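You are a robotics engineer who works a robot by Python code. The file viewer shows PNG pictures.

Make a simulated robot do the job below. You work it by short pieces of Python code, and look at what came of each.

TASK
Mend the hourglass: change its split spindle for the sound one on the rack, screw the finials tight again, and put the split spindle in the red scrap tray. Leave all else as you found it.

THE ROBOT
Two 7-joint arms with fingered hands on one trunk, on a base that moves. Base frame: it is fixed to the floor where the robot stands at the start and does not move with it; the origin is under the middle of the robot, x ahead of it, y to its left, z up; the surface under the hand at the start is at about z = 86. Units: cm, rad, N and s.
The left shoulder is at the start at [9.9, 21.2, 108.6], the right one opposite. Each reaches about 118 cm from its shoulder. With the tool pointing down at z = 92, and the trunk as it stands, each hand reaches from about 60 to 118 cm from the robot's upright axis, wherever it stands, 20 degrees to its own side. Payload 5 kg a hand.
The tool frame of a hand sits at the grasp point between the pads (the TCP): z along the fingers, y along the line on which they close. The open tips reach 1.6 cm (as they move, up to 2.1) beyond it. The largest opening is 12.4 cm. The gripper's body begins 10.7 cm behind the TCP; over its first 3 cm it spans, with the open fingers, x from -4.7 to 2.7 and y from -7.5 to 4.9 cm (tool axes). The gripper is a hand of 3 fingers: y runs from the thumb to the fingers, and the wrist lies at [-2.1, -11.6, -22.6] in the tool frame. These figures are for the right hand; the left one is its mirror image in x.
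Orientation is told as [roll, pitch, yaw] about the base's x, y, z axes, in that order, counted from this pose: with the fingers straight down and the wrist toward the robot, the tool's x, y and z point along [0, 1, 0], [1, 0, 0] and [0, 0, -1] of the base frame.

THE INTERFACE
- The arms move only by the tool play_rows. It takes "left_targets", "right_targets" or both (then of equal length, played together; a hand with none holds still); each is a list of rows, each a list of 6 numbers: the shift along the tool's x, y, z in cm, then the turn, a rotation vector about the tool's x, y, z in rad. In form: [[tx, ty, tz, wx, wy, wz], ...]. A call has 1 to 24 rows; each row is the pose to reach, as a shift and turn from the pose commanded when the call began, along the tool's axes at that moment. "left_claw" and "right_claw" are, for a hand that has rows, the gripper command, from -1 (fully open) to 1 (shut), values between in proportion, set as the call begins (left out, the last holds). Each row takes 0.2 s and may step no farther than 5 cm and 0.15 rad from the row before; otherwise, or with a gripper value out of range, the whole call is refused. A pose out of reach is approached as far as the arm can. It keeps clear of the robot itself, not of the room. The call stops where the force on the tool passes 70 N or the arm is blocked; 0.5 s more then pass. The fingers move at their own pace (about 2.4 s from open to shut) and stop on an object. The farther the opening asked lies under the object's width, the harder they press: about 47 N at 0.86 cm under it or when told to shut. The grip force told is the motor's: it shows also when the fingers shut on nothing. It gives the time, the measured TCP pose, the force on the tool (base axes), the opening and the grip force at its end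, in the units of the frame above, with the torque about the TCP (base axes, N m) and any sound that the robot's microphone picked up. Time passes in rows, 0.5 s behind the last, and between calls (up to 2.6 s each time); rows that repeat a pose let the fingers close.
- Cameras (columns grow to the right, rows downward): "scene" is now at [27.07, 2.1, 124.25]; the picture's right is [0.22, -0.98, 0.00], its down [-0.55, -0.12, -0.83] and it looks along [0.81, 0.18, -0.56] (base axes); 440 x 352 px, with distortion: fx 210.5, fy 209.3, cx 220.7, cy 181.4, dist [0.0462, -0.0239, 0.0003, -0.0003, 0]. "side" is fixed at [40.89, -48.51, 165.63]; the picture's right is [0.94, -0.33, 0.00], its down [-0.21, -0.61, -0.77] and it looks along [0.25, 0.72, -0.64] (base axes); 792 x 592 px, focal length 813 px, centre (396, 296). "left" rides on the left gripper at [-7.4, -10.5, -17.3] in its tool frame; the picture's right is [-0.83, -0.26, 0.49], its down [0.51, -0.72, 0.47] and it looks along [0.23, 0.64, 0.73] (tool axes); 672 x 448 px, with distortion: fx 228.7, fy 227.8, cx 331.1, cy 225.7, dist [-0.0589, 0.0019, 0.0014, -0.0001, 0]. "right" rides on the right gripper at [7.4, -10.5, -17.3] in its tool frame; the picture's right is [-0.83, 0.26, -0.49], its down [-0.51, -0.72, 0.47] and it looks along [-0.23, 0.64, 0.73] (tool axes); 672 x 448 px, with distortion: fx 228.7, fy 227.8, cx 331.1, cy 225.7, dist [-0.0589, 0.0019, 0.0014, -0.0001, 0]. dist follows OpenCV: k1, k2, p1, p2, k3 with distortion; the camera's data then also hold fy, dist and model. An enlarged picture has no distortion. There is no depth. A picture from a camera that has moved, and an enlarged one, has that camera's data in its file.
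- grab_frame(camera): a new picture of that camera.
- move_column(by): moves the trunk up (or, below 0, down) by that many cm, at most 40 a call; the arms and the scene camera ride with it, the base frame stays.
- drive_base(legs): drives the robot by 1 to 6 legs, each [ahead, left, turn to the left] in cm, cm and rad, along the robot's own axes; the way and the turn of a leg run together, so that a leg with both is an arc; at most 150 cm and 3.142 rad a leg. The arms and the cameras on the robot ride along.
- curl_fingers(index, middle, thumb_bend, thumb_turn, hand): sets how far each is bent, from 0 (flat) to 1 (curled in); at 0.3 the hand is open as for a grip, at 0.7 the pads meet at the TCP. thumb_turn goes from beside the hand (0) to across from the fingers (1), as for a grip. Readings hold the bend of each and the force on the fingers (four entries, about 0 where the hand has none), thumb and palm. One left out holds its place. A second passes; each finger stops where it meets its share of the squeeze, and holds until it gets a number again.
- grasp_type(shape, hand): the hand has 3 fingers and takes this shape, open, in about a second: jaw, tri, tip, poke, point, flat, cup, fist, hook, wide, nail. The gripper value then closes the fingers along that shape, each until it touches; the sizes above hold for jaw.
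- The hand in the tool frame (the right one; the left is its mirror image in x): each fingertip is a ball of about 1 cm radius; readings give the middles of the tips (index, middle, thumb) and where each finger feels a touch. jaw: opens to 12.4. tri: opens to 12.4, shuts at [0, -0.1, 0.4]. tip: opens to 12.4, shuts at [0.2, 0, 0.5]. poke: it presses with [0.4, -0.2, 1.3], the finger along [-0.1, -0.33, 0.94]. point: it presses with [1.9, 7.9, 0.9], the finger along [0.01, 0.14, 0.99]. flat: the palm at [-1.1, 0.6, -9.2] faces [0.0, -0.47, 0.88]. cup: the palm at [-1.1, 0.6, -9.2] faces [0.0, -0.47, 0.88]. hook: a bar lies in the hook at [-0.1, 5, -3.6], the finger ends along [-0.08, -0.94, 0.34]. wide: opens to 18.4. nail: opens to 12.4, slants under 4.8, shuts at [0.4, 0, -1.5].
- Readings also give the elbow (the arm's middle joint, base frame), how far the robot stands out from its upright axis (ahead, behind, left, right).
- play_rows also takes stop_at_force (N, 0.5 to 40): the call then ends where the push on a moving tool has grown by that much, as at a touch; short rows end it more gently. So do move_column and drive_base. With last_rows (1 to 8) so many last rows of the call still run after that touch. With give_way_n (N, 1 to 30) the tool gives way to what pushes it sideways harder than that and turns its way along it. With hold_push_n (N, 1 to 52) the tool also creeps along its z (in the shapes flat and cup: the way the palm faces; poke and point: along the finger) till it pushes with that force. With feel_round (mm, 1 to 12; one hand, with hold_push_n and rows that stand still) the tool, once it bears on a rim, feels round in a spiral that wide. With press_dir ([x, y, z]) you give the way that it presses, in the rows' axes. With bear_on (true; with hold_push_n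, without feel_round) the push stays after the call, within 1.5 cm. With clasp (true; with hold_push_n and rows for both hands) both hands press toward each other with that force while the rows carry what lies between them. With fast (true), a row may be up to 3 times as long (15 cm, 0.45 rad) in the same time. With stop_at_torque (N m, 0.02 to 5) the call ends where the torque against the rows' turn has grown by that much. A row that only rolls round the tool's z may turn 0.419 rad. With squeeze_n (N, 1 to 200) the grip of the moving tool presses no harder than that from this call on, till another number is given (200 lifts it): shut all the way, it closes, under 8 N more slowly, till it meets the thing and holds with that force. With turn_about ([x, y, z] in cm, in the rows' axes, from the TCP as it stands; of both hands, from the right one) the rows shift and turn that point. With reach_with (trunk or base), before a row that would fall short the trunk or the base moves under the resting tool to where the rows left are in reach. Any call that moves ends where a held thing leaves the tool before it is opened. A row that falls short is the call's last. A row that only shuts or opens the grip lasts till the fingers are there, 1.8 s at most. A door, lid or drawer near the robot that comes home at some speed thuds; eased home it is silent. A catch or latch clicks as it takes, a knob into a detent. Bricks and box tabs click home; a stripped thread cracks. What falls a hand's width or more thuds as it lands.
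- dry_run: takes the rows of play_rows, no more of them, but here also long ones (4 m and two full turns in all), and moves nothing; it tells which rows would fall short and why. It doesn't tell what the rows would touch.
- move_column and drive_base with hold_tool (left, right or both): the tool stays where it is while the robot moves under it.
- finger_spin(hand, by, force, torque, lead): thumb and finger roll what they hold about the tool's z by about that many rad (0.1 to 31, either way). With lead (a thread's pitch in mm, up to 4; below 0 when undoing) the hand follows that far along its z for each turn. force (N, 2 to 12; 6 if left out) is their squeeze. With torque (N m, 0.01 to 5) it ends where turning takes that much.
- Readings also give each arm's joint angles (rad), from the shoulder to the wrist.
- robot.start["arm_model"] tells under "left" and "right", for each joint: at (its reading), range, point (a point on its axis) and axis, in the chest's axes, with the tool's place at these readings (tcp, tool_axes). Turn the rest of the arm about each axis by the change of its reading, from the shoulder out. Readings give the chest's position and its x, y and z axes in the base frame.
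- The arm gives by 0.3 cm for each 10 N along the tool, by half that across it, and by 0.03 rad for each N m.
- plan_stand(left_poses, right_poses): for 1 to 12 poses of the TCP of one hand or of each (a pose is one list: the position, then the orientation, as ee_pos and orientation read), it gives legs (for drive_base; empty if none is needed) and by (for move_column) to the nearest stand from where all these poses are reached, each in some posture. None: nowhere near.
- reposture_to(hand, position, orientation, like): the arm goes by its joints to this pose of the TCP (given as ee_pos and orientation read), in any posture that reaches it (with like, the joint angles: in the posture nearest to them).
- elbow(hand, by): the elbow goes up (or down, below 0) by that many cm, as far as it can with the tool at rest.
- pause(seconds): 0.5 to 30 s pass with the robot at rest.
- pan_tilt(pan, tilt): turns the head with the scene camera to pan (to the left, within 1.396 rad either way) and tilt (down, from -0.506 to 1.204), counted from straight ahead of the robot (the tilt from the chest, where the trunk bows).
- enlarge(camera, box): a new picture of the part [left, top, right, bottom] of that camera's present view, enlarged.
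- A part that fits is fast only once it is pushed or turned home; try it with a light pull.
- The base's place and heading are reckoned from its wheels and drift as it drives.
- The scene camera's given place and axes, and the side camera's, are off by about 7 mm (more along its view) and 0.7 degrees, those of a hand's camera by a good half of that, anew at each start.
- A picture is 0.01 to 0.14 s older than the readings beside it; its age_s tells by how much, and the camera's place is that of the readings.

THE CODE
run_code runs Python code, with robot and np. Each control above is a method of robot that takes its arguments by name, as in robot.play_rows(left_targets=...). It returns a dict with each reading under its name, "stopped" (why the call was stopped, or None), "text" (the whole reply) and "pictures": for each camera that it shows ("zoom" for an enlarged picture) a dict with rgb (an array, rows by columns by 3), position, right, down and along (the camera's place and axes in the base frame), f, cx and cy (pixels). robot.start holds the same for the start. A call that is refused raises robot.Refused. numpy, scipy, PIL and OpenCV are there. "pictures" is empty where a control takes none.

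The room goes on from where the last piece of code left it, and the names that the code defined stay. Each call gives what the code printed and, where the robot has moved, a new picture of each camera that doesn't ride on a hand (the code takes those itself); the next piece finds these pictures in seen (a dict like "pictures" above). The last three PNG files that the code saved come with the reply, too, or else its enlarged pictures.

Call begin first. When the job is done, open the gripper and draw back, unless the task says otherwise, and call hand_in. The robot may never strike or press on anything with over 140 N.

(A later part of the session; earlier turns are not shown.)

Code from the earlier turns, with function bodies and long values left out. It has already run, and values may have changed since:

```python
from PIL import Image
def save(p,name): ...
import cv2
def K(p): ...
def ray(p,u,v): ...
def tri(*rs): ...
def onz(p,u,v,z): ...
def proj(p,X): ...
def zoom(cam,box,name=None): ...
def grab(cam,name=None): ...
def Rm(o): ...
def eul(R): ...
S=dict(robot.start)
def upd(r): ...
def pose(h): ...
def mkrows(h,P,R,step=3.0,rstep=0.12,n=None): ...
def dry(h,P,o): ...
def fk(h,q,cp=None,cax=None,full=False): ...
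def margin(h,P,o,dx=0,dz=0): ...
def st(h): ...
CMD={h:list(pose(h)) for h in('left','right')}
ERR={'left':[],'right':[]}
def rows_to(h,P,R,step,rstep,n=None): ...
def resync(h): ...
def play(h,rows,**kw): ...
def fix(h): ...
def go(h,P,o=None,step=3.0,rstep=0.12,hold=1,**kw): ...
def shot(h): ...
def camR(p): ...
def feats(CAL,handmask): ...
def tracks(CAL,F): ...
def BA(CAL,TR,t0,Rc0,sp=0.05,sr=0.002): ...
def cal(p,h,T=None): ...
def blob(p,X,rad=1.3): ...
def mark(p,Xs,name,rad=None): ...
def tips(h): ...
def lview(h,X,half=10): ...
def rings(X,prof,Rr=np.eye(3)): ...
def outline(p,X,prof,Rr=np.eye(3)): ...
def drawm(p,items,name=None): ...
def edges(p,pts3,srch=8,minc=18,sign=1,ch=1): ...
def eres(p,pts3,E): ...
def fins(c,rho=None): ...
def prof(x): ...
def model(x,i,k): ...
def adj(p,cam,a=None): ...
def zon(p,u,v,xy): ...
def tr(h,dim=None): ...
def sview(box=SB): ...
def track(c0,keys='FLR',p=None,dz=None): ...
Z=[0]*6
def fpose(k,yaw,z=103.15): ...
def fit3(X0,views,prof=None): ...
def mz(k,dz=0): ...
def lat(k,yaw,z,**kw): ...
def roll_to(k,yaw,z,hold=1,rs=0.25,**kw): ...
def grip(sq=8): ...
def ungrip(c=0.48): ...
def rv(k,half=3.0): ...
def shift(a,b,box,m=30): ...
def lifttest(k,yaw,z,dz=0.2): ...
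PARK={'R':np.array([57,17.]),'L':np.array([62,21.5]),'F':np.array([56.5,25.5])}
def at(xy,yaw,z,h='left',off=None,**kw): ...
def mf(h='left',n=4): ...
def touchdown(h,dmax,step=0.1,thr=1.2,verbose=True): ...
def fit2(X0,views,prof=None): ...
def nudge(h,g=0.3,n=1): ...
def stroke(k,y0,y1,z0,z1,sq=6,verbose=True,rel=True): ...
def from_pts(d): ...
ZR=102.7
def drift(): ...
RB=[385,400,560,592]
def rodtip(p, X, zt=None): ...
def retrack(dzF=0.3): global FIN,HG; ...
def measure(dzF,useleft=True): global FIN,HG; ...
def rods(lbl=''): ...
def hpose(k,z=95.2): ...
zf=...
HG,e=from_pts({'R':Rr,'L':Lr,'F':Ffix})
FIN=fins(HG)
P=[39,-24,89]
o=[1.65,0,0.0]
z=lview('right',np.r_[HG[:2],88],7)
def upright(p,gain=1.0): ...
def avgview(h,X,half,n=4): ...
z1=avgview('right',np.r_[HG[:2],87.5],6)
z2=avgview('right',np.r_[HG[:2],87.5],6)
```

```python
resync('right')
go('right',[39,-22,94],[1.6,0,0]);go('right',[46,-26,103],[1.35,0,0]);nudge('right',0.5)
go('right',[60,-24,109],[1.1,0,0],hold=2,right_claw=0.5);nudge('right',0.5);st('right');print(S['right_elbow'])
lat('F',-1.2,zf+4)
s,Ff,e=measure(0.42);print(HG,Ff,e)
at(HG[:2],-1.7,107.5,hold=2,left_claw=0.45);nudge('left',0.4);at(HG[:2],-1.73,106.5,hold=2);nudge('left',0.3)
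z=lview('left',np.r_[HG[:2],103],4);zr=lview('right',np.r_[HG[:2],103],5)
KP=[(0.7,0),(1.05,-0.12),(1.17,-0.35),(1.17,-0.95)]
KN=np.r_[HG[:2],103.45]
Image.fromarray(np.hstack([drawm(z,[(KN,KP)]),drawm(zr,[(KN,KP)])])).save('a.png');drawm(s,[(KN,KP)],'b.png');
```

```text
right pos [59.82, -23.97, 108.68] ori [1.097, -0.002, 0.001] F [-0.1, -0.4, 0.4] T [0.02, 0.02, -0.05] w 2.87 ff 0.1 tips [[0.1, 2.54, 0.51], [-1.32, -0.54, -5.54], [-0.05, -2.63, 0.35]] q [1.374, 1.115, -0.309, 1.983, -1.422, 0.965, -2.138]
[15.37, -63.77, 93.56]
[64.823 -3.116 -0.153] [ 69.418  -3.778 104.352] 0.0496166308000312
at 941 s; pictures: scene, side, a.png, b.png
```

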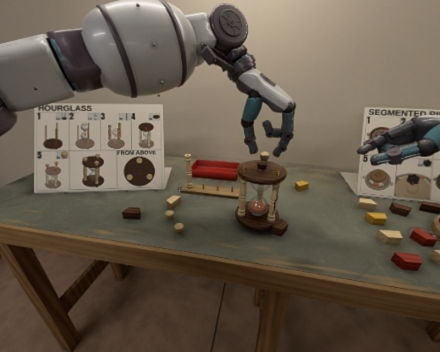

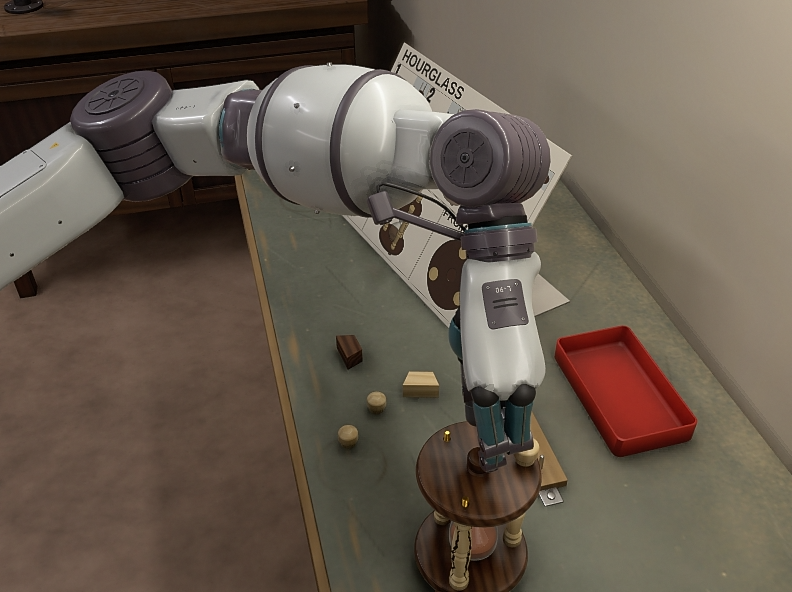

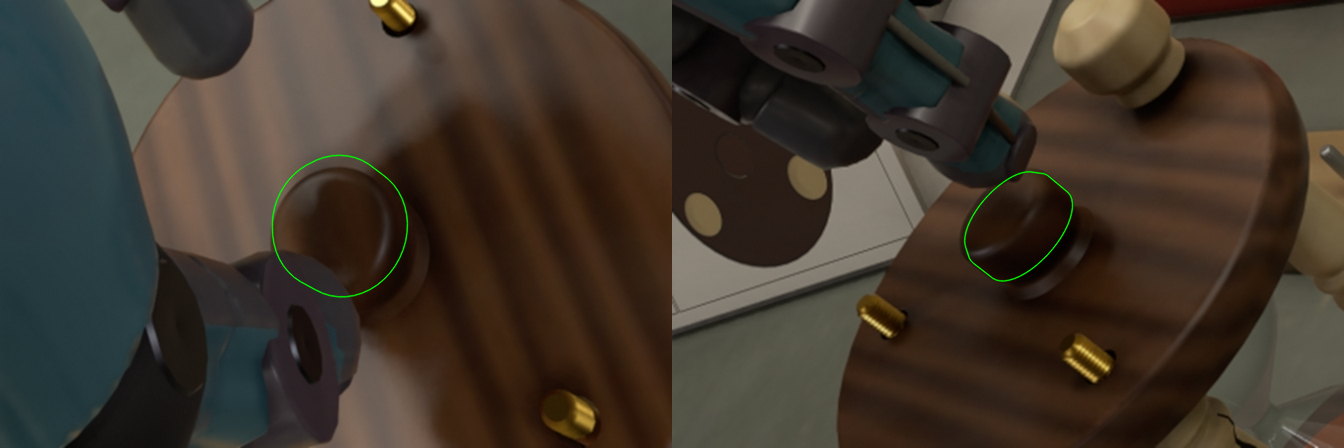

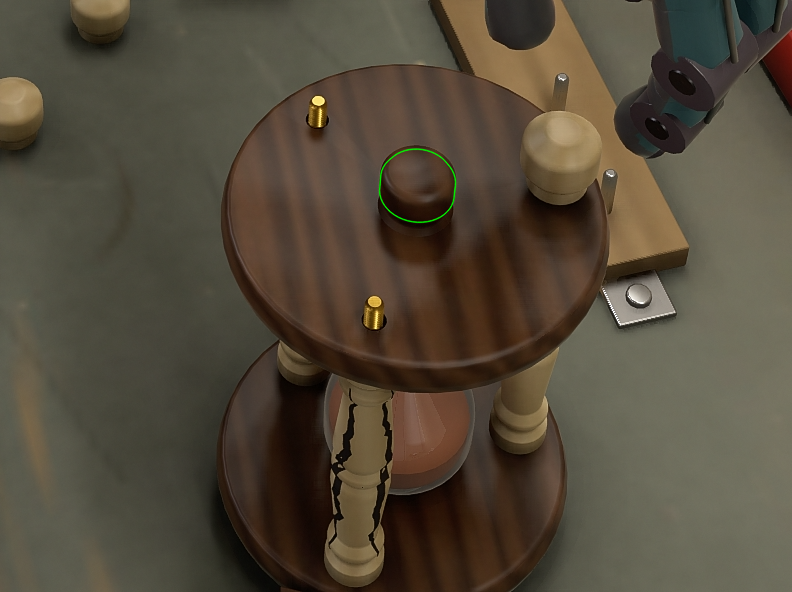

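```python
KN=np.array([HG[0],HG[1]+0.1,103.5])
at(KN,-1.73,103.12,step=0.6,hold=2);st('left')
r=grip(8);st('left');print(r.get('left_touch'))
FIN['K']=KN.copy()
for y in (-1.5,-1.1,-0.7,-0.35):
    r=roll_to('K',y,103.1,hold=2);print(y,r['left_wrist_force'],r['left_ft_torque'],r.get('left_touch'))
    if max(abs(t[0]) for t in r['left_touch'] if t)>0.55: break
ungrip(0.45)
at(KN,y,107,step=0.8,hold=2);nudge('left',0.3)
save(sview(RB),'a.png');zoom('scene',[220,145,305,245],'b.png');
```

```text
left pos [64.93, -3.07, 103.54] ori [0.002, 0.001, -1.727] F [-0.4, -0.4, 0.2] T [-0.03, 0.01, 0.01] w 3.65 ff 0.1 tips [[-0.24, 2.66, 0.44], [1.21, -0.5, -5.68], [-0.05, -2.81, 0.38]] q [2.454, 0.496, -1.559, 1.421, 2.229, -1.274, -0.822]
left pos [64.91, -3.08, 103.59] ori [0.002, 0.001, -1.727] F [0.0, 0.2, -0.1] T [-0.03, 0.0, -0.03] w 1.88 ff 8.1 tips [[-0.2, 1.59, 0.49], [1.21, -0.32, -7.06], [0.01, -2.24, 0.34]] q [2.454, 0.496, -1.557, 1.421, 2.229, -1.274, -0.822]
[[-0.07, 0.95, 0.49], None, [-0.05, -1.56, 0.27]]
-1.5 [-0.2, -0.7, -1.0] [-0.02, -0.02, -0.02] [[-0.17, 0.85, 0.51], None, [0.12, -1.38, 0.34]]
-1.1 [-0.5, -0.9, -0.9] [-0.01, 0.03, -0.06] [[-0.13, 0.92, 0.5], None, [0.02, -1.61, 0.3]]
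-0.7 [-0.6, 0.6, -1.0] [0.05, -0.02, -0.04] [[-0.06, 0.92, 0.56], None, [-0.09, -1.48, 0.4]]
-0.35 [-0.5, 0.1, -1.5] [-0.03, -0.04, -0.05] [[-0.16, 0.91, 0.51], None, [-0.08, -1.34, 0.26]]
at 954 s; pictures: scene, side, a.png, b.png
```

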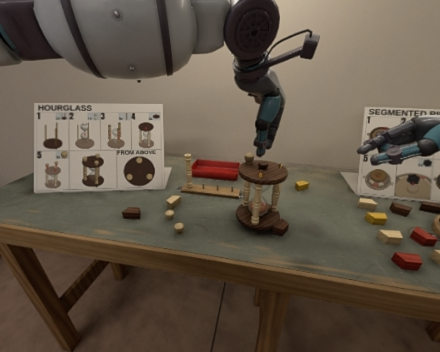

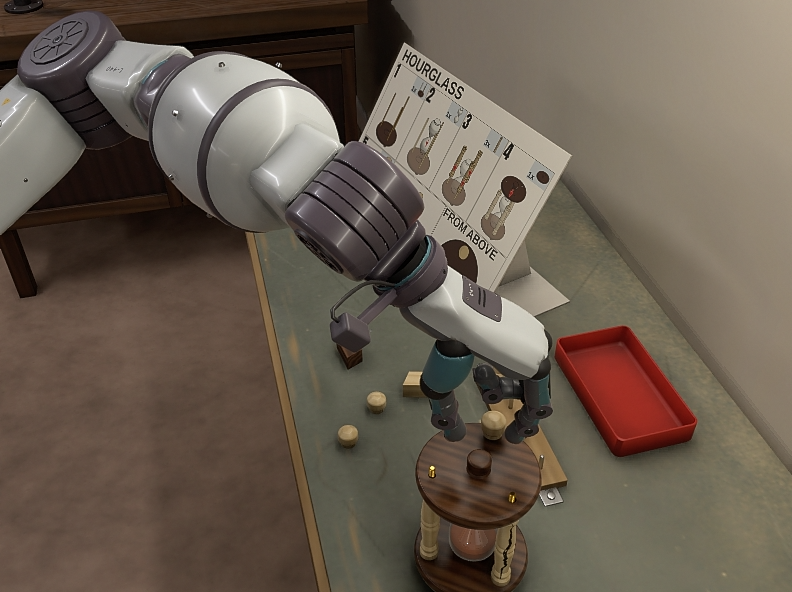

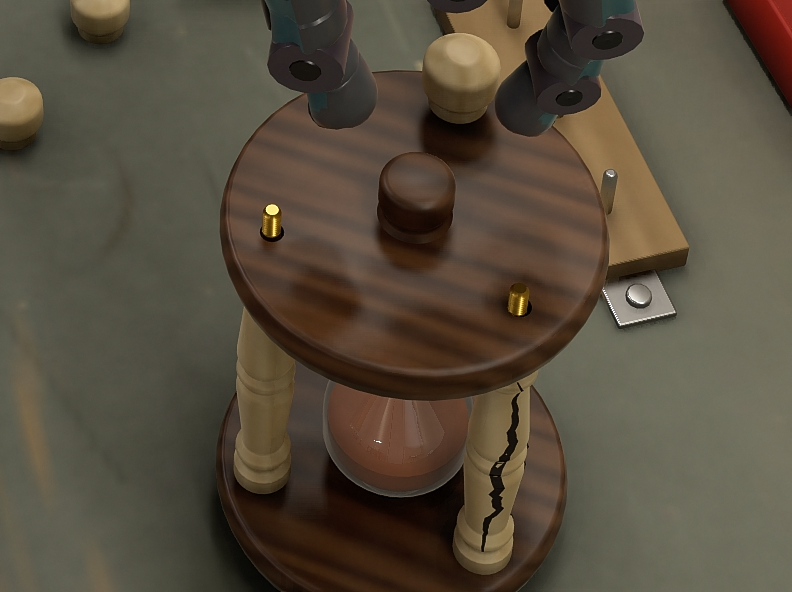

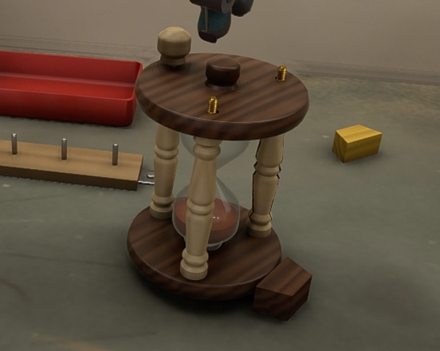

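```python
at(KN+[0,5,0],-0.5,110)
s=sview(RB);HG,e=from_pts({'L':onz(s,272,210,ZR),'R':onz(s,519,290,ZR)});HG[2]%=2*np.pi;FIN=fins(HG);s,Ff,e=measure(0.42);print(HG,Ff,e)
r=upd(robot.grasp_type(shape='poke',hand='right'));st('right');print(S['right_bend'])
oP=[1.0,0,-0.15];RP=Rm(oP)
tipR=np.array(S['right_fingertips'][0])
def ppose(z): return np.r_[HG[0],HG[1],z]-RP@tipR
print(margin('right',ppose(104.6),oP),dry('right',ppose(104.6),oP))
go('right',ppose(108)+[0,-6,0],oP,hold=2);nudge('right',0.5)
go('right',ppose(106.3),oP,hold=2,step=1.5);print(ERR['right'][-1]);nudge('right',0.3);st('right')
s=sview([400,390,620,592]);mark(s,tips('right'),'a.png',1.0)
zoom('scene',[235,120,345,210],'b.png');
```

```text
[64.721 -3.311  0.863] [ 67.805   0.272 104.352] 0.07336884644672637
right pos [59.9, -23.87, 108.63] ori [1.098, -0.004, 0.001] F [-0.8, 0.3, 0.2] T [-0.03, 0.0, -0.01] w 0.0 ff 0.0 tips [[0.42, 0.4, 0.49], [-1.33, -0.45, -5.1], [1.94, 0.11, -4.22]] q [1.374, 1.115, -0.309, 1.984, -1.422, 0.962, -2.138]
[0.69, 0.9, 1.0, 0.87]
0.42 every row is in reach
right fingertips at the last pose, as now bent (base frame): [[64.8, -3.4, 104.7], [63.2, -8.8, 106.3], [64.1, -6.5, 108.6]]
[ 0.02  -0.006  0.149 -0.003 -0.001 -0.005]
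right pos [64.25, -3.89, 106.36] ori [0.997, -0.001, -0.155] F [0.6, -0.4, 0.2] T [0.01, -0.04, 0.0] w 0.0 ff 0.1 tips [[0.38, 0.07, 0.45], [-1.26, -0.41, -5.64], [0.96, -0.43, -4.99]] q [1.656, 0.768, -0.654, 2.089, -2.112, 1.138, -1.571]
at 960 s; pictures: scene, side, a.png, b.png
```

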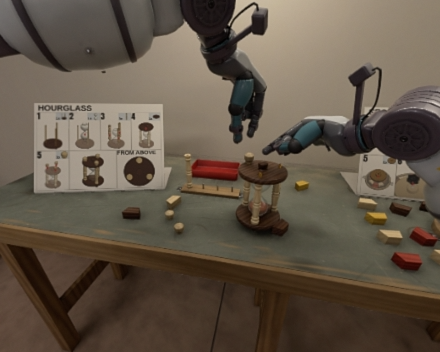

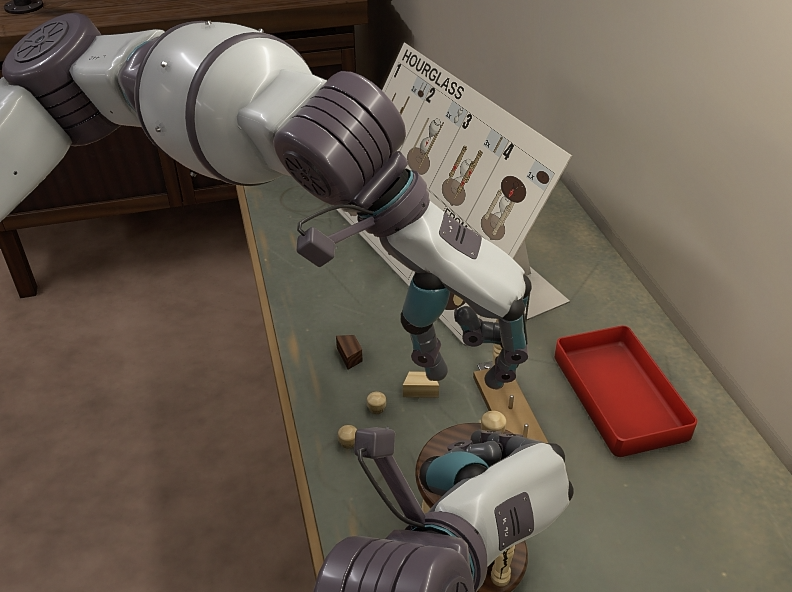

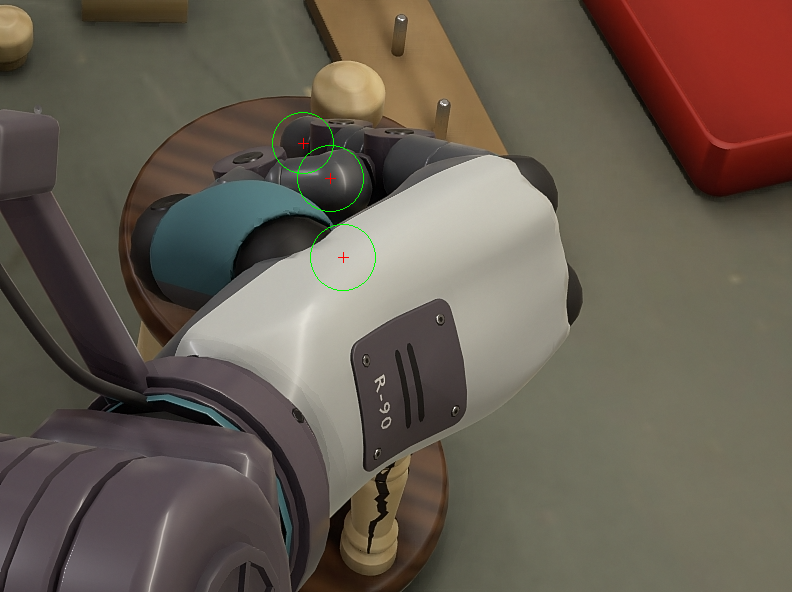

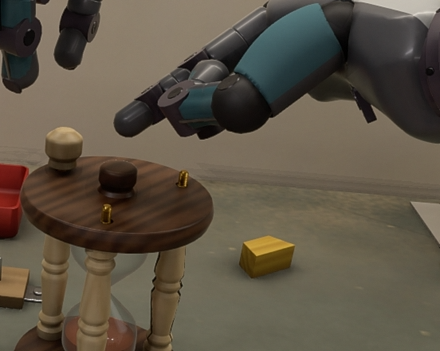

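```python
oP=[1.08,0,-0.03];RP=Rm(oP);tipR=np.array([0.39,0.05,0.46])
go('right',ppose(105.6),oP,hold=2,step=1);print(ERR['right'][-1]);nudge('right',0.3)
go('right',ppose(105.1),oP,hold=2);nudge('right',0.3)
KN=np.r_[HG[:2],103.5]
zr=lview('right',KN+[0,0,0.5],3.5);zr['rgb']=drawm(zr,[(KN,KP)]);mark(zr,tips('right')[:1],'a.png',1.0)
touchdown('right',1.8,0.15,thr=7.0);st('right');print(S.get('right_touch'))
zoom('scene',[235,130,315,200],'b.png')
for y in (-1.0,-0.1,0.1):
    P,R=fpose('F',y,103.7);print(y,robot.dry_run(left_targets=rows_to('left',P,R,3,0.1,6))['text'].split('\n')[0])
```

```text
[ 0.016 -0.201 -0.003  0.     0.002 -0.003]
104.81 [0.09 0.21 0.1 ] | 104.66 [ 0.1   0.07 -0.06] | 104.51 [-0.1  -0.03  0.02] | 104.36 [0.1  0.31 2.64] | 104.21 [0.5  0.73 5.77] | 104.06 [0.89 0.55 6.49] | 103.91 [ 0.33 -0.36 10.48] | touch
right pos [64.53, -3.89, 104.38] ori [1.084, -0.004, -0.029] F [-0.4, -1.0, 10.9] T [0.1, -0.08, 0.02] w 0.0 ff 0.1 tips [[0.31, 0.15, 0.46], [-1.26, -0.41, -5.64], [0.96, -0.43, -4.99]] q [1.573, 0.778, -0.623, 2.026, -1.955, 0.976, -1.752]
[[-0.25, 0.41, 1.31], None, None]
-1.0 every row is in reach
-0.1 every row is in reach
0.1 every row is in reach
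at 971 s; pictures: scene, side, a.png, b.png
```

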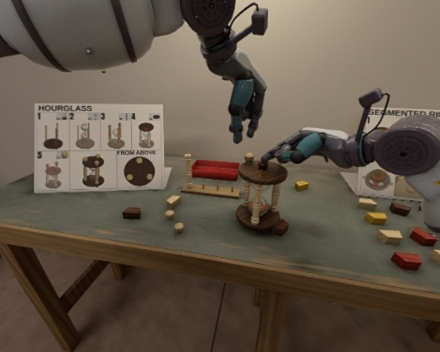

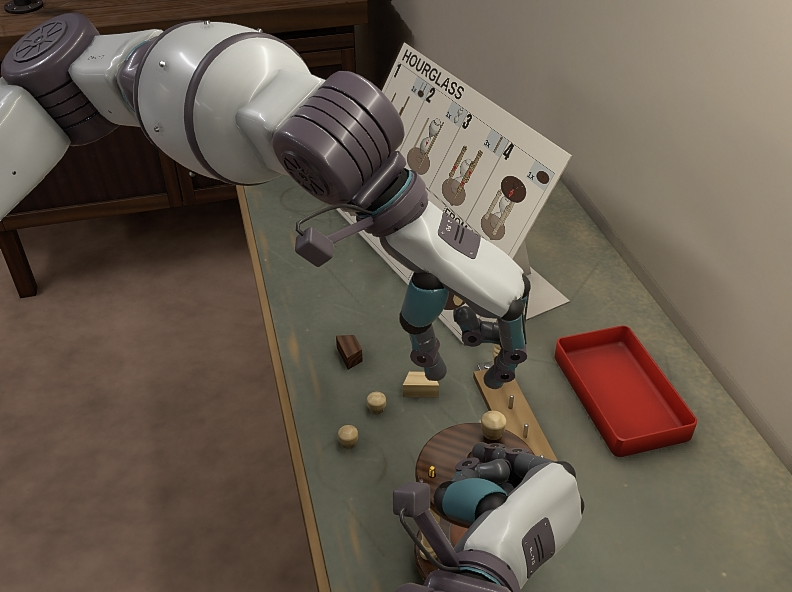

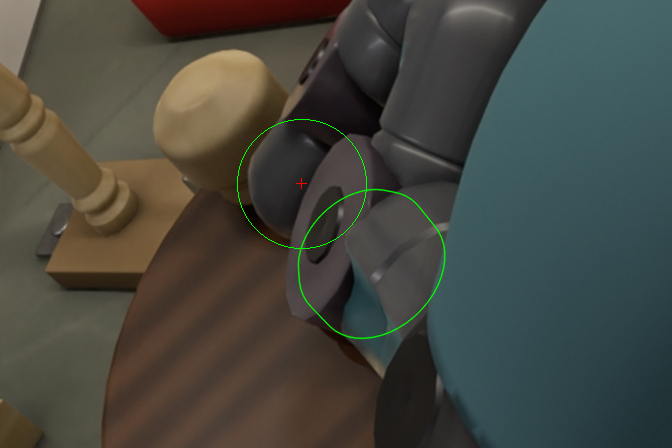

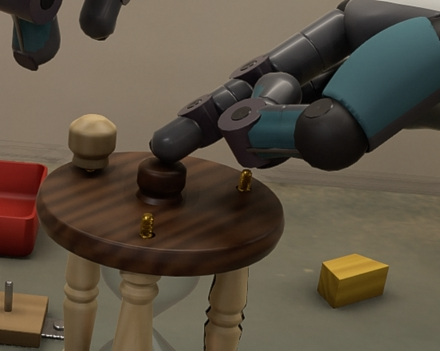

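```python
s=sview([440,385,560,475]);Ff=fit2(FIN['F']+[0,0,0.42],[s])
at(Ff,-0.5,108,left_claw=0.45);at(Ff,-0.5,106.4,hold=2);nudge('left',0.4);at(Ff,-0.45,106.3,hold=2);nudge('left',0.3)
z=lview('left',Ff-[0,0,1],3.5);X=fit3(Ff,[s,z]);print(Ff,fit2(Ff,[z]),X)
FIN['F'][:2]=fit2(Ff,[s,z])[:2]
zf=103.75
lat('F',-0.5,zf,step=0.6,hold=2)
def pulltest(k,yaw,z,dz=0.22):
    f0=mf('left',5);roll_to(k,yaw,z+dz,hold=1);f=mf('left',6);return f0,f
free=False
for i in range(12):
    r=stroke('F',-0.95,-0.05,zf,zf+0.018,rel=False,sq=8,verbose=False);zf+=0.018
    f0,f=pulltest('F',-0.05,zf);print(i,round(zf,2),f0,f,r.get('left_touch'),S['right_wrist_force'])
    if f[2]>-1.0 and f[2]-f0[2]>-1.6: print('free?');free=True;break
    roll_to('F',-0.05,zf);ungrip()
    Fx=fit2(FIN['F']+[0,0,zf-103.33],[sview([440,385,560,475])])
    if np.linalg.norm(Fx[:2]-FIN['F'][:2])>0.35: print('moved',Fx);break
zoom('scene',[230,130,300,190],'b.png');save(sview([440,385,560,475]),'a.png')
```

```text
[ 67.81    0.279 104.352] [ 67.754   0.477 104.352] [ 67.935   0.503 104.08 ]
0 103.77 [-1.24  0.4   1.6 ] [-2.01  0.2  -2.58] [[-0.22, 0.94, 0.52], None, [-0.03, -1.65, 0.33]] [1.3, -0.5, 5.9]
1 103.79 [0.04 2.45 2.22] [-0.23  2.05 -1.08] [[-0.25, 0.92, 0.45], None, [-0.08, -1.62, 0.26]] [1.2, -1.0, 3.8]
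2 103.8 [-0.71  2.29  0.3 ] [-0.13  1.22 -2.76] [[-0.21, 0.89, 0.51], None, [-0.01, -1.62, 0.35]] [-0.9, -0.7, 5.5]
3 103.82 [-1.18  0.5   0.45] [-0.73  0.57 -0.1 ] [[-0.24, 1.02, 0.52], None, [-0.04, -1.36, 0.45]] [-1.2, -0.2, 7.5]
free?
at 1027 s; pictures: scene, side, b.png, a.png
```

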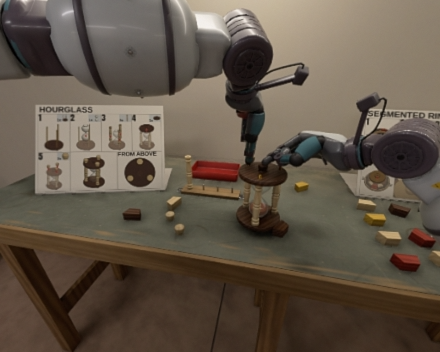

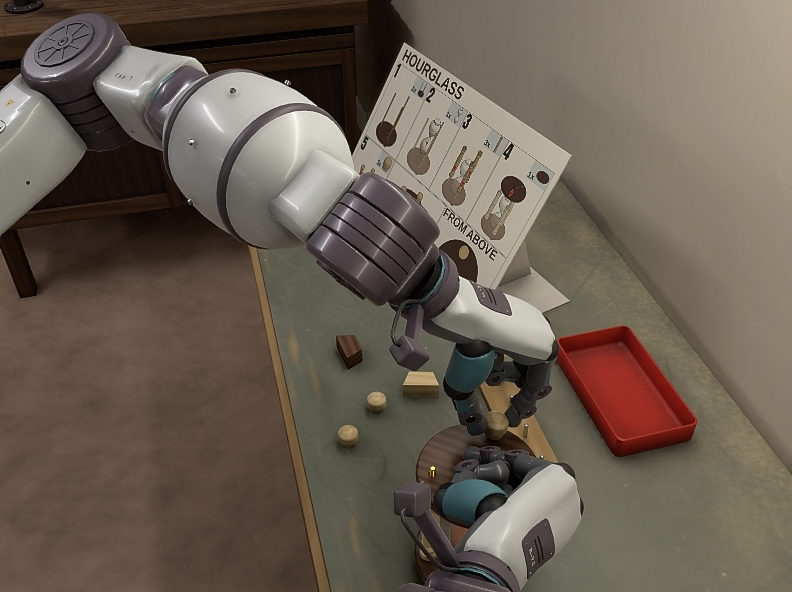

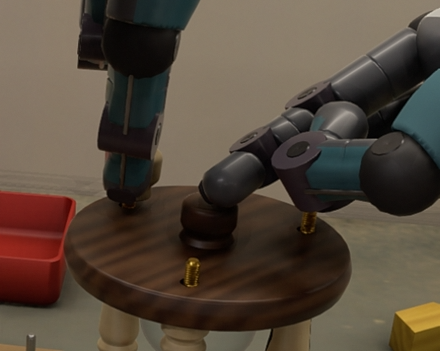

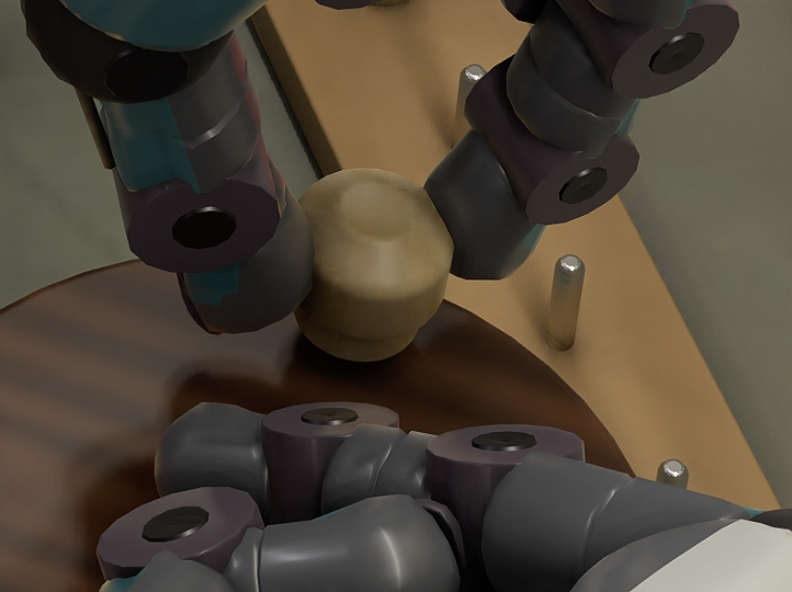

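```python
ok=True
for dz in (0.4,0.6,0.9):
    lat('F',-0.05,zf+dz,step=0.1,hold=5);f=S.get('left_mean force');print(dz,f)
    if f[2]<-2.0: ok=False;break
if ok:
    lat('F',-0.05,zf+3,step=0.7);save(sview([440,365,560,455]),'b.png')
    at(FIN['F']+[-1,6,0],-0.3,110);at(PARK['F'],-0.55,109,hold=2);nudge('left',0.4)
    at(PARK['F'],-0.55,91,step=2.5,hold=2);nudge('left',0.4);at(PARK['F'],-0.55,88.4,step=1,hold=2);st('left')
    touchdown('left',1.1,0.12,thr=0.9)
    zoom('side',[270,340,400,440],'c.png')
```

```text
0.4 [-0.59, 0.17, -0.6]
0.6 [0.05, 0.16, -0.3]
0.9 [0.16, 0.02, -0.18]
left pos [56.71, 25.47, 88.84] ori [-0.003, -0.001, -0.548] F [-0.5, -0.4, -0.8] T [0.01, -0.01, 0.0] w 1.6 ff 8.5 tips [[-0.18, 1.72, 0.52], [1.35, -0.37, -7.17], [-0.1, -2.03, 0.34]] q [2.347, 1.223, -1.67, 2.107, 1.396, -0.967, 0.401]
88.73 [ 0.01 -0.46 -0.06] | 88.61 [-0.01 -0.39  0.19] | 88.49 [ 0.29 -0.02  0.05] | 88.37 [ 0.09 -0.1  -0.04] | 88.25 [ 0.13 -0.04 -0.13] | 88.13 [ 0.19  0.03 -0.03] | 88.01 [ 0.34 -0.05  1.8 ] | touch
at 1050 s; pictures: scene, side, b.png, c.png
```

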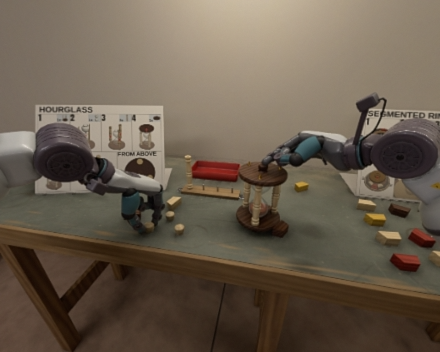

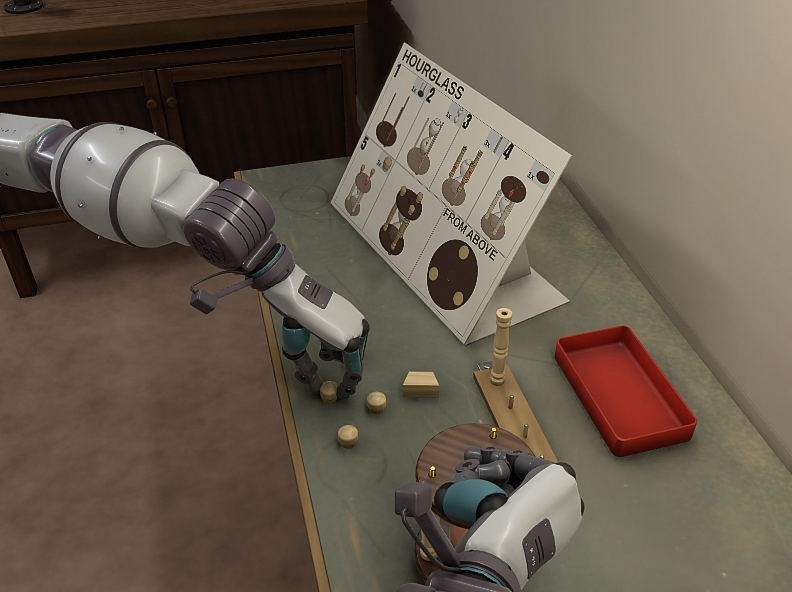

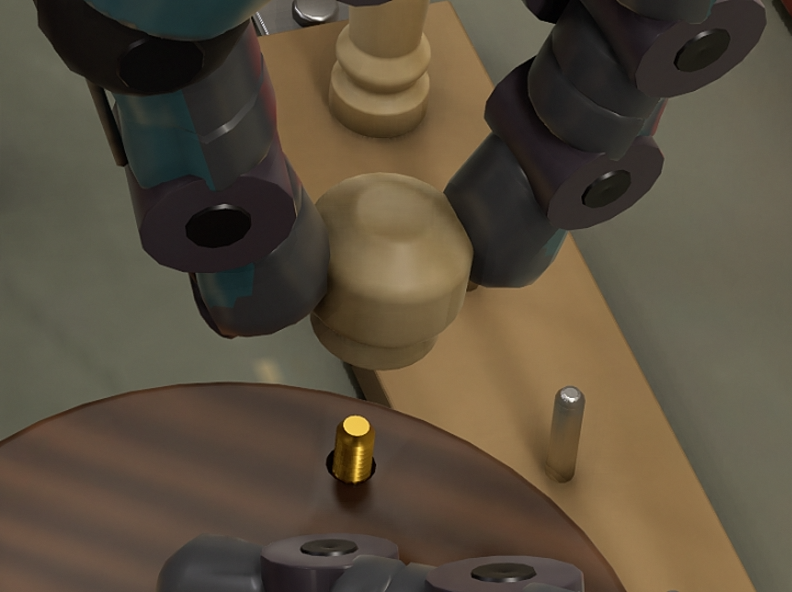

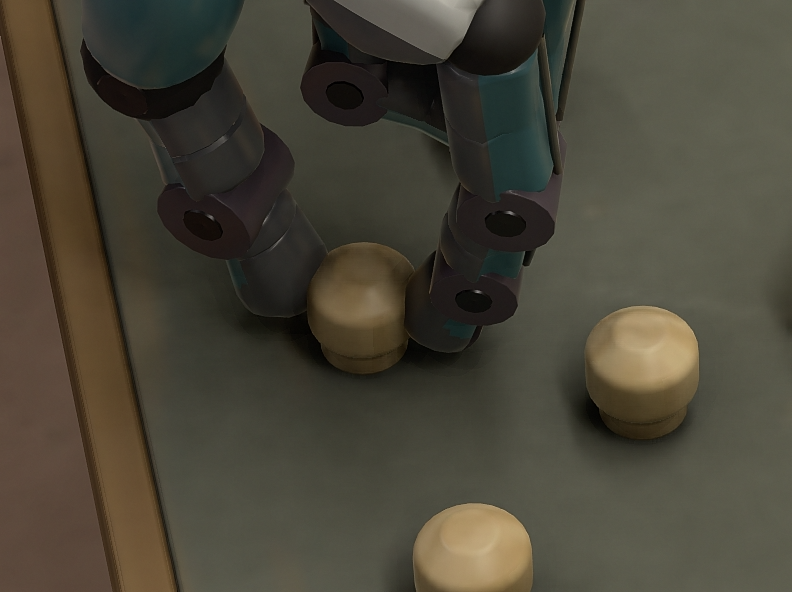

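```python
go('left',CMD['left'][0]+[0,0,0.07])
play('left',[Z]*4,left_claw=0.42)
at(PARK['F'],-0.55,92,step=1);at(PARK['F'],-0.55,110)
go('right',CMD['right'][0]+[0,0,1.2],step=0.2);go('right',CMD['right'][0]+[0,-3,4],step=1.5);go('right',[62,-20,111],[1.0,0,0],hold=2);nudge('right',0.5)
r=upd(robot.grasp_type(shape='tip',hand='right'))
go('right',[64,-18,111],[0,0,0.2],right_claw=0.42,hold=3);nudge('right',0.5);st('right')
p=cal(grab('right','a.png'),'right');PR=p
sc=adj(grab('scene'),'scene')
for n,uv in [('yellow',(301,187)),('light1',(365,204)),('yel2',(375,218)),('light2',(389,237)),('red',(404,261)),('sheet2',(339,174)),('sheet2',(361,199))]: print(n,onz(sc,*uv,87))
save(sview([270,340,400,470]),'b.png');save(sview(RB),'c.png')
```

```text
right pos [64.03, -18.05, 111.08] ori [0.001, -0.001, 0.198] F [-0.7, -0.2, -0.4] T [-0.02, -0.01, 0.01] w 3.76 ff 0.0 tips [[0.17, 2.77, 0.52], [-1.26, -0.41, -5.64], [-0.05, -2.79, 0.37]] q [2.126, 0.778, -0.878, 1.861, -1.934, 1.738, -2.433]
yellow [ 83.515 -18.908  87.   ]
light1 [ 75.164 -35.951  87.   ]
yel2 [ 68.123 -35.362  87.   ]
light2 [ 60.473 -34.833  87.   ]
red [ 52.897 -33.767  87.   ]
sheet2 [ 96.432 -35.967  87.   ]
sheet2 [ 78.032 -36.059  87.   ]
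at 1065 s; pictures: scene, side, a.png, b.png, c.png
```

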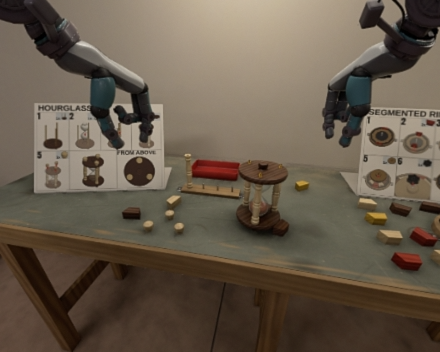

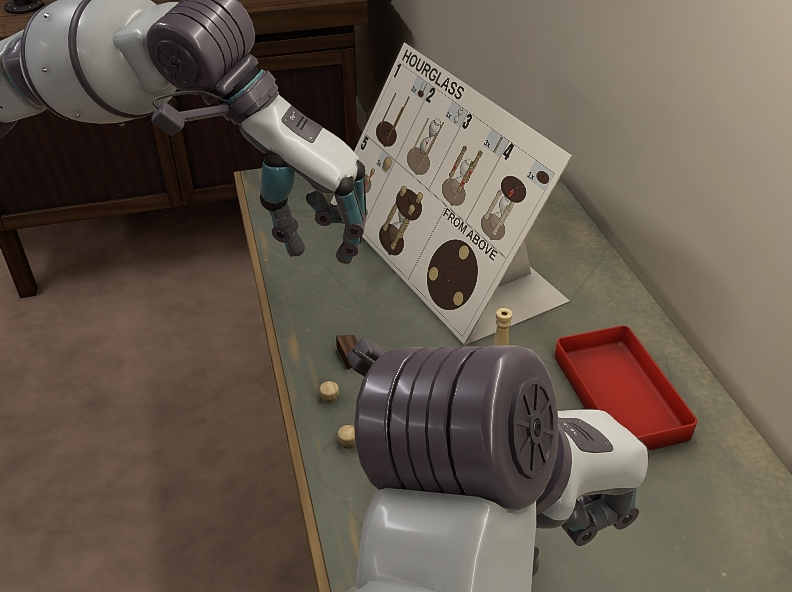

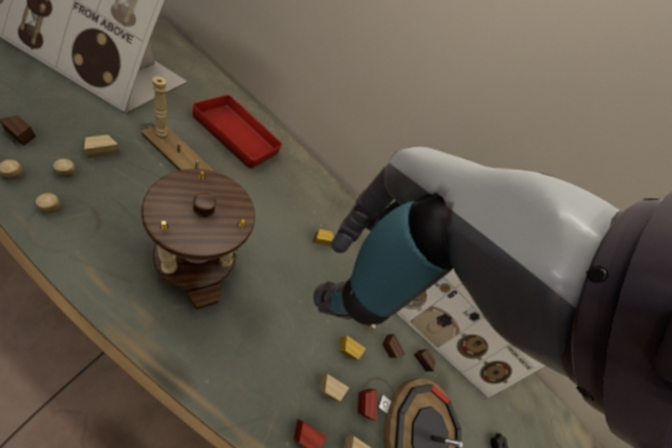

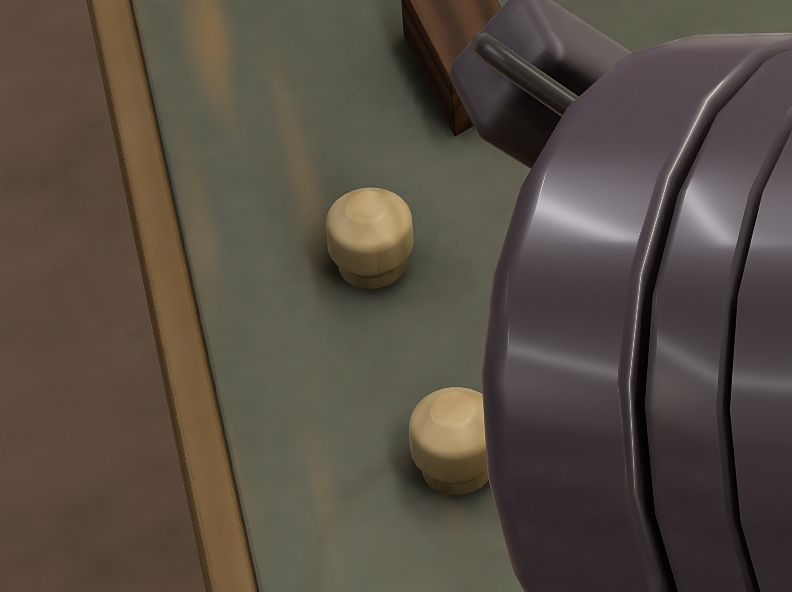

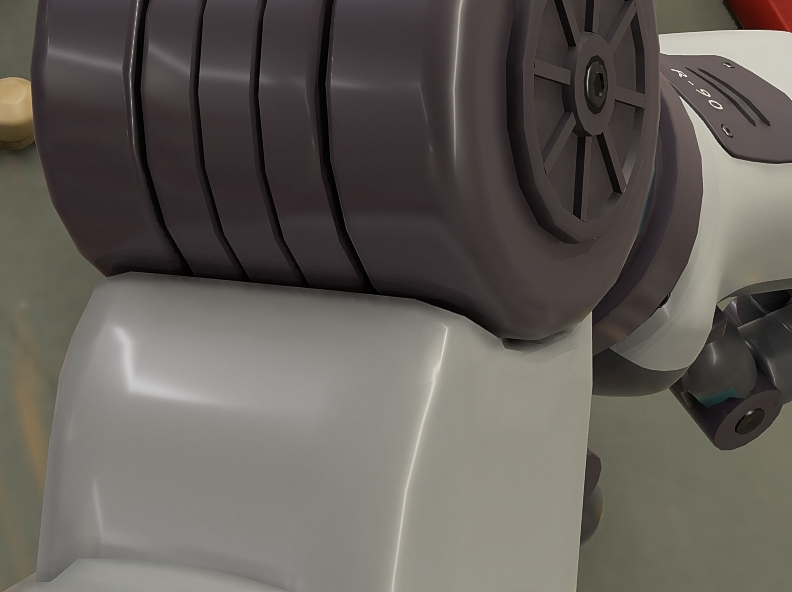

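```python
go('right',[66,-24,108],[0.6,0,0.1]);go('right',[68,-22,98],[1.35,0,0.1],hold=2);nudge('right',0.5);go('right',[68,-21,97.5],hold=2);nudge('right',0.3)
def measure3(box=None):
    global HG,FIN
    s=sview(box or RB);d={k:rodtip(s,FIN[k]) for k in 'FLR'};HG,e=from_pts(d);FIN=fins(HG);return s,np.abs(e).max()
s,e=measure3();print(HG,e,FIN)
KN=np.r_[HG[:2],103.5];mark(s,[np.r_[FIN[k][:2],ZR] for k in 'FLR']+[KN],'b.png')
print(margin('left',np.array([62,44,89]),[0,0,-0.5]),dry('left',[62,44,89],[0,0,-0.5]))
at(KN,-0.6,109,hold=2,left_claw=0.45);nudge('left',0.4);at(KN,-0.6,106,hold=2);nudge('left',0.3)
z=lview('left',KN-[0,0,.5],5);zr=lview('right',KN-[0,0,3],7)
Image.fromarray(np.hstack([drawm(z,[(KN,KP)]),drawm(zr,[(KN,KP)])])).save('a.png')
```

```text
[64.758 -3.416  0.837] 0.043446402091078085 {'F': array([ 67.859,   0.021, 103.932]), 'L': array([ 60.232,  -2.45 , 103.932]), 'R': array([ 66.185,  -7.82 , 103.932])}
0.72 every row is in reach
left fingertips at the last pose, as now bent (base frame): [[64.2, 42.4, 88.5], [62.1, 45.2, 94.7], [59.3, 45.2, 88.8]]
at 1074 s; pictures: scene, side, b.png, a.png
```

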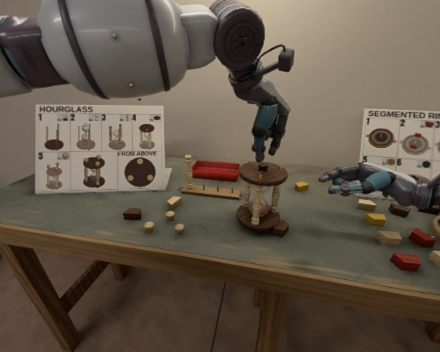

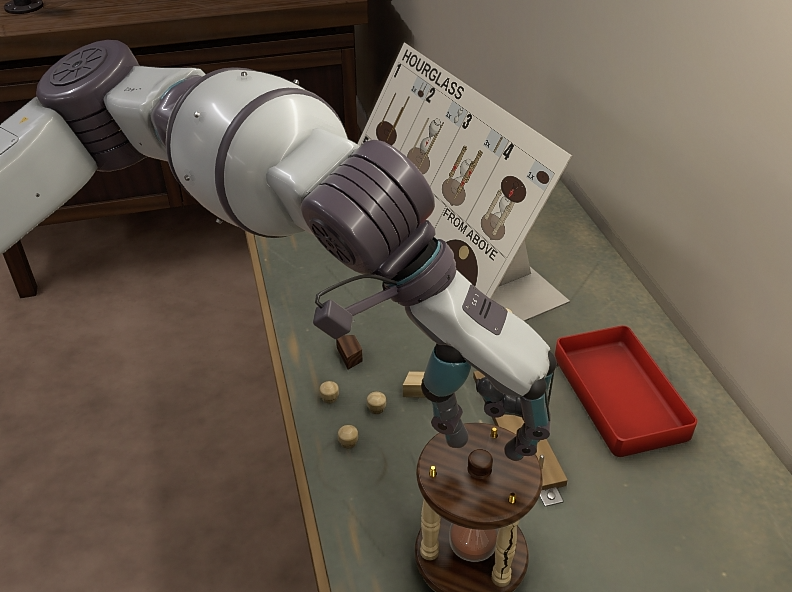

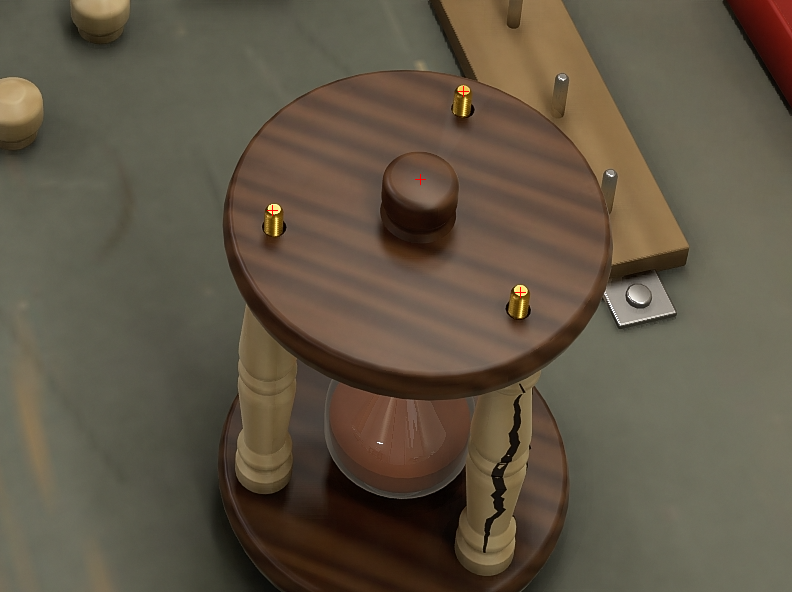

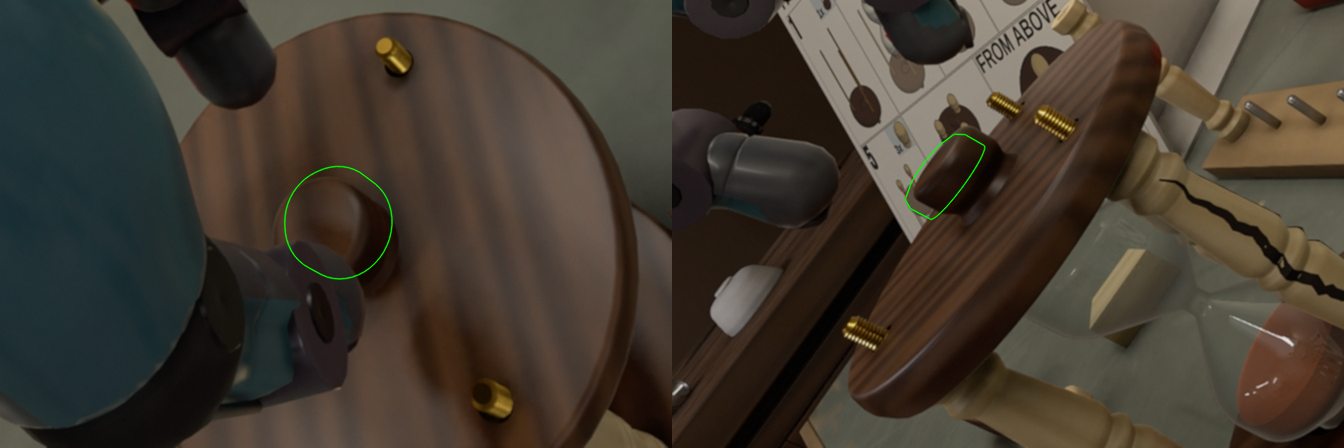

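```python
obs={'R':[(z,388,47),(zr,370,114),(s,520,291)],'L':[(z,487,392),(zr,178,326),(s,273,209)],'F':[(zr,323,99),(s,463,90)]}
for k,o in obs.items():
    print(k,tri(*[ray(*a) for a in o]),[tri(ray(*o[i]),ray(*o[j]))[0] for i in range(len(o)) for j in range(i)])
print(ERR['left'][-3:],ERR['right'][-3:])
# second left view, other side
at(KN,0.2,107,hold=2);z2=lview('left',KN-[0,0,.5],6);at(KN,-1.4,107,hold=2);z3=lview('left',KN-[0,0,.5],6);print(ERR['left'][-2:])
Image.fromarray(np.hstack([mark(p,[np.r_[FIN[k][:2],ZR] for k in 'FLR']+[KN],None) for p in (z2,z3)])).save('a.png')
```

```text
R (array([ 66.373,  -7.565, 102.393]), [0.072, 0.115, 0.049]) [array([ 66.401,  -7.581, 102.387]), array([ 66.308,  -7.558, 102.394]), array([ 66.403,  -7.563, 102.414])]
L (array([ 60.369,  -2.241, 102.46 ]), [0.118, 0.148, 0.031]) [array([ 60.384,  -2.246, 102.462]), array([ 60.294,  -2.246, 102.451]), array([ 60.425,  -2.231, 102.477])]
F (array([ 68.076,   0.347, 102.371]), [0.075, 0.075]) [array([ 68.076,   0.347, 102.371])]
[array([ 0.251,  0.168,  0.01 , -0.004, -0.001,  0.002]), array([ 0.243, -0.056,  0.14 , -0.004,  0.003,  0.006]), array([ 0.093, -0.116, -0.07 , -0.004,  0.001, -0.005])] [array([ 0.   ,  0.03 , -0.11 , -0.007,  0.   ,  0.002]), array([ 0.08 , -0.03 ,  0.03 , -0.007,  0.001,  0.003]), array([-0.2  ,  0.1  ,  0.03 , -0.004, -0.001,  0.002])]
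[array([-0.005,  0.037,  0.07 ,  0.004,  0.003, -0.002]), array([-0.034,  0.157, -0.02 ,  0.   , -0.002, -0.   ])]
at 1080 s; pictures: scene, side, a.png
```

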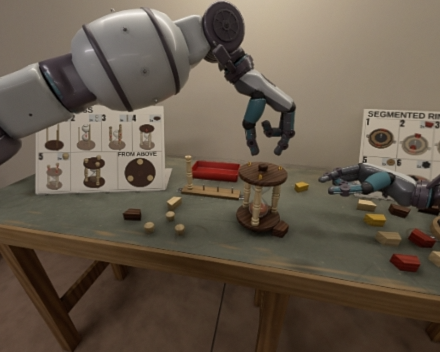

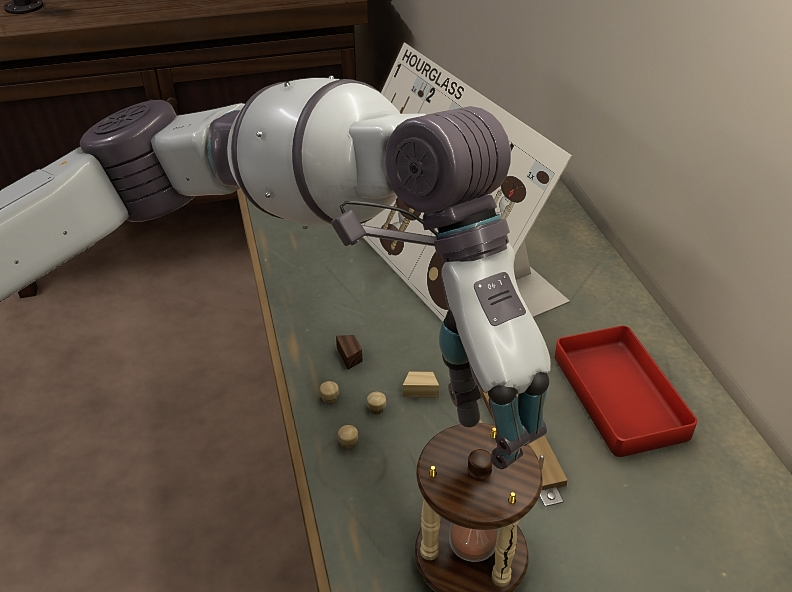

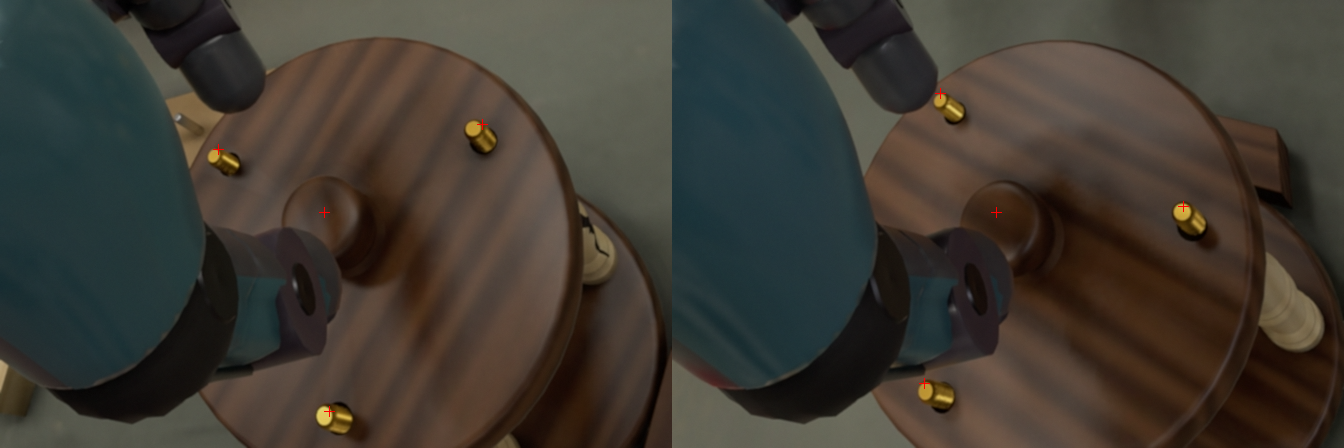

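```python
obs['F']+=[(z2,216,156),(z3,255,391)];obs['R']+=[(z2,474,130),(z3,269,101)];obs['L']+=[(z2,326,415),(z3,511,212)]
T={}
for k,o in obs.items():
    T[k],e=tri(*[ray(*a) for a in o]);print(k,T[k],e,tri(*[ray(*a) for a in o if a[0] is not s and a[0] is not zr])[0] )
ZR=float(np.mean([t[2] for t in T.values()]));HG,e=from_pts(T);FIN=fins(HG);print(ZR,HG,e)
s_,e=measure3();print(HG,e)
```

```text
R [ 66.312  -7.6   102.448] [0.067, 0.157, 0.018, 0.129, 0.114] [ 66.149  -7.551 102.671]
L [ 60.314  -2.293 102.517] [0.094, 0.193, 0.01, 0.109, 0.079] [ 60.219  -2.299 102.643]
F [ 67.967   0.232 102.428] [0.151, 0.057, 0.143, 0.076] [ 67.803   0.2   102.605]
102.46426588779241 [64.864 -3.221  0.843] [ 0.004 -0.016  0.018  0.013 -0.022  0.002]
[64.841 -3.223  0.841] 0.024094221200606114
at 1080 s; pictures: 1125_zoom.png
```

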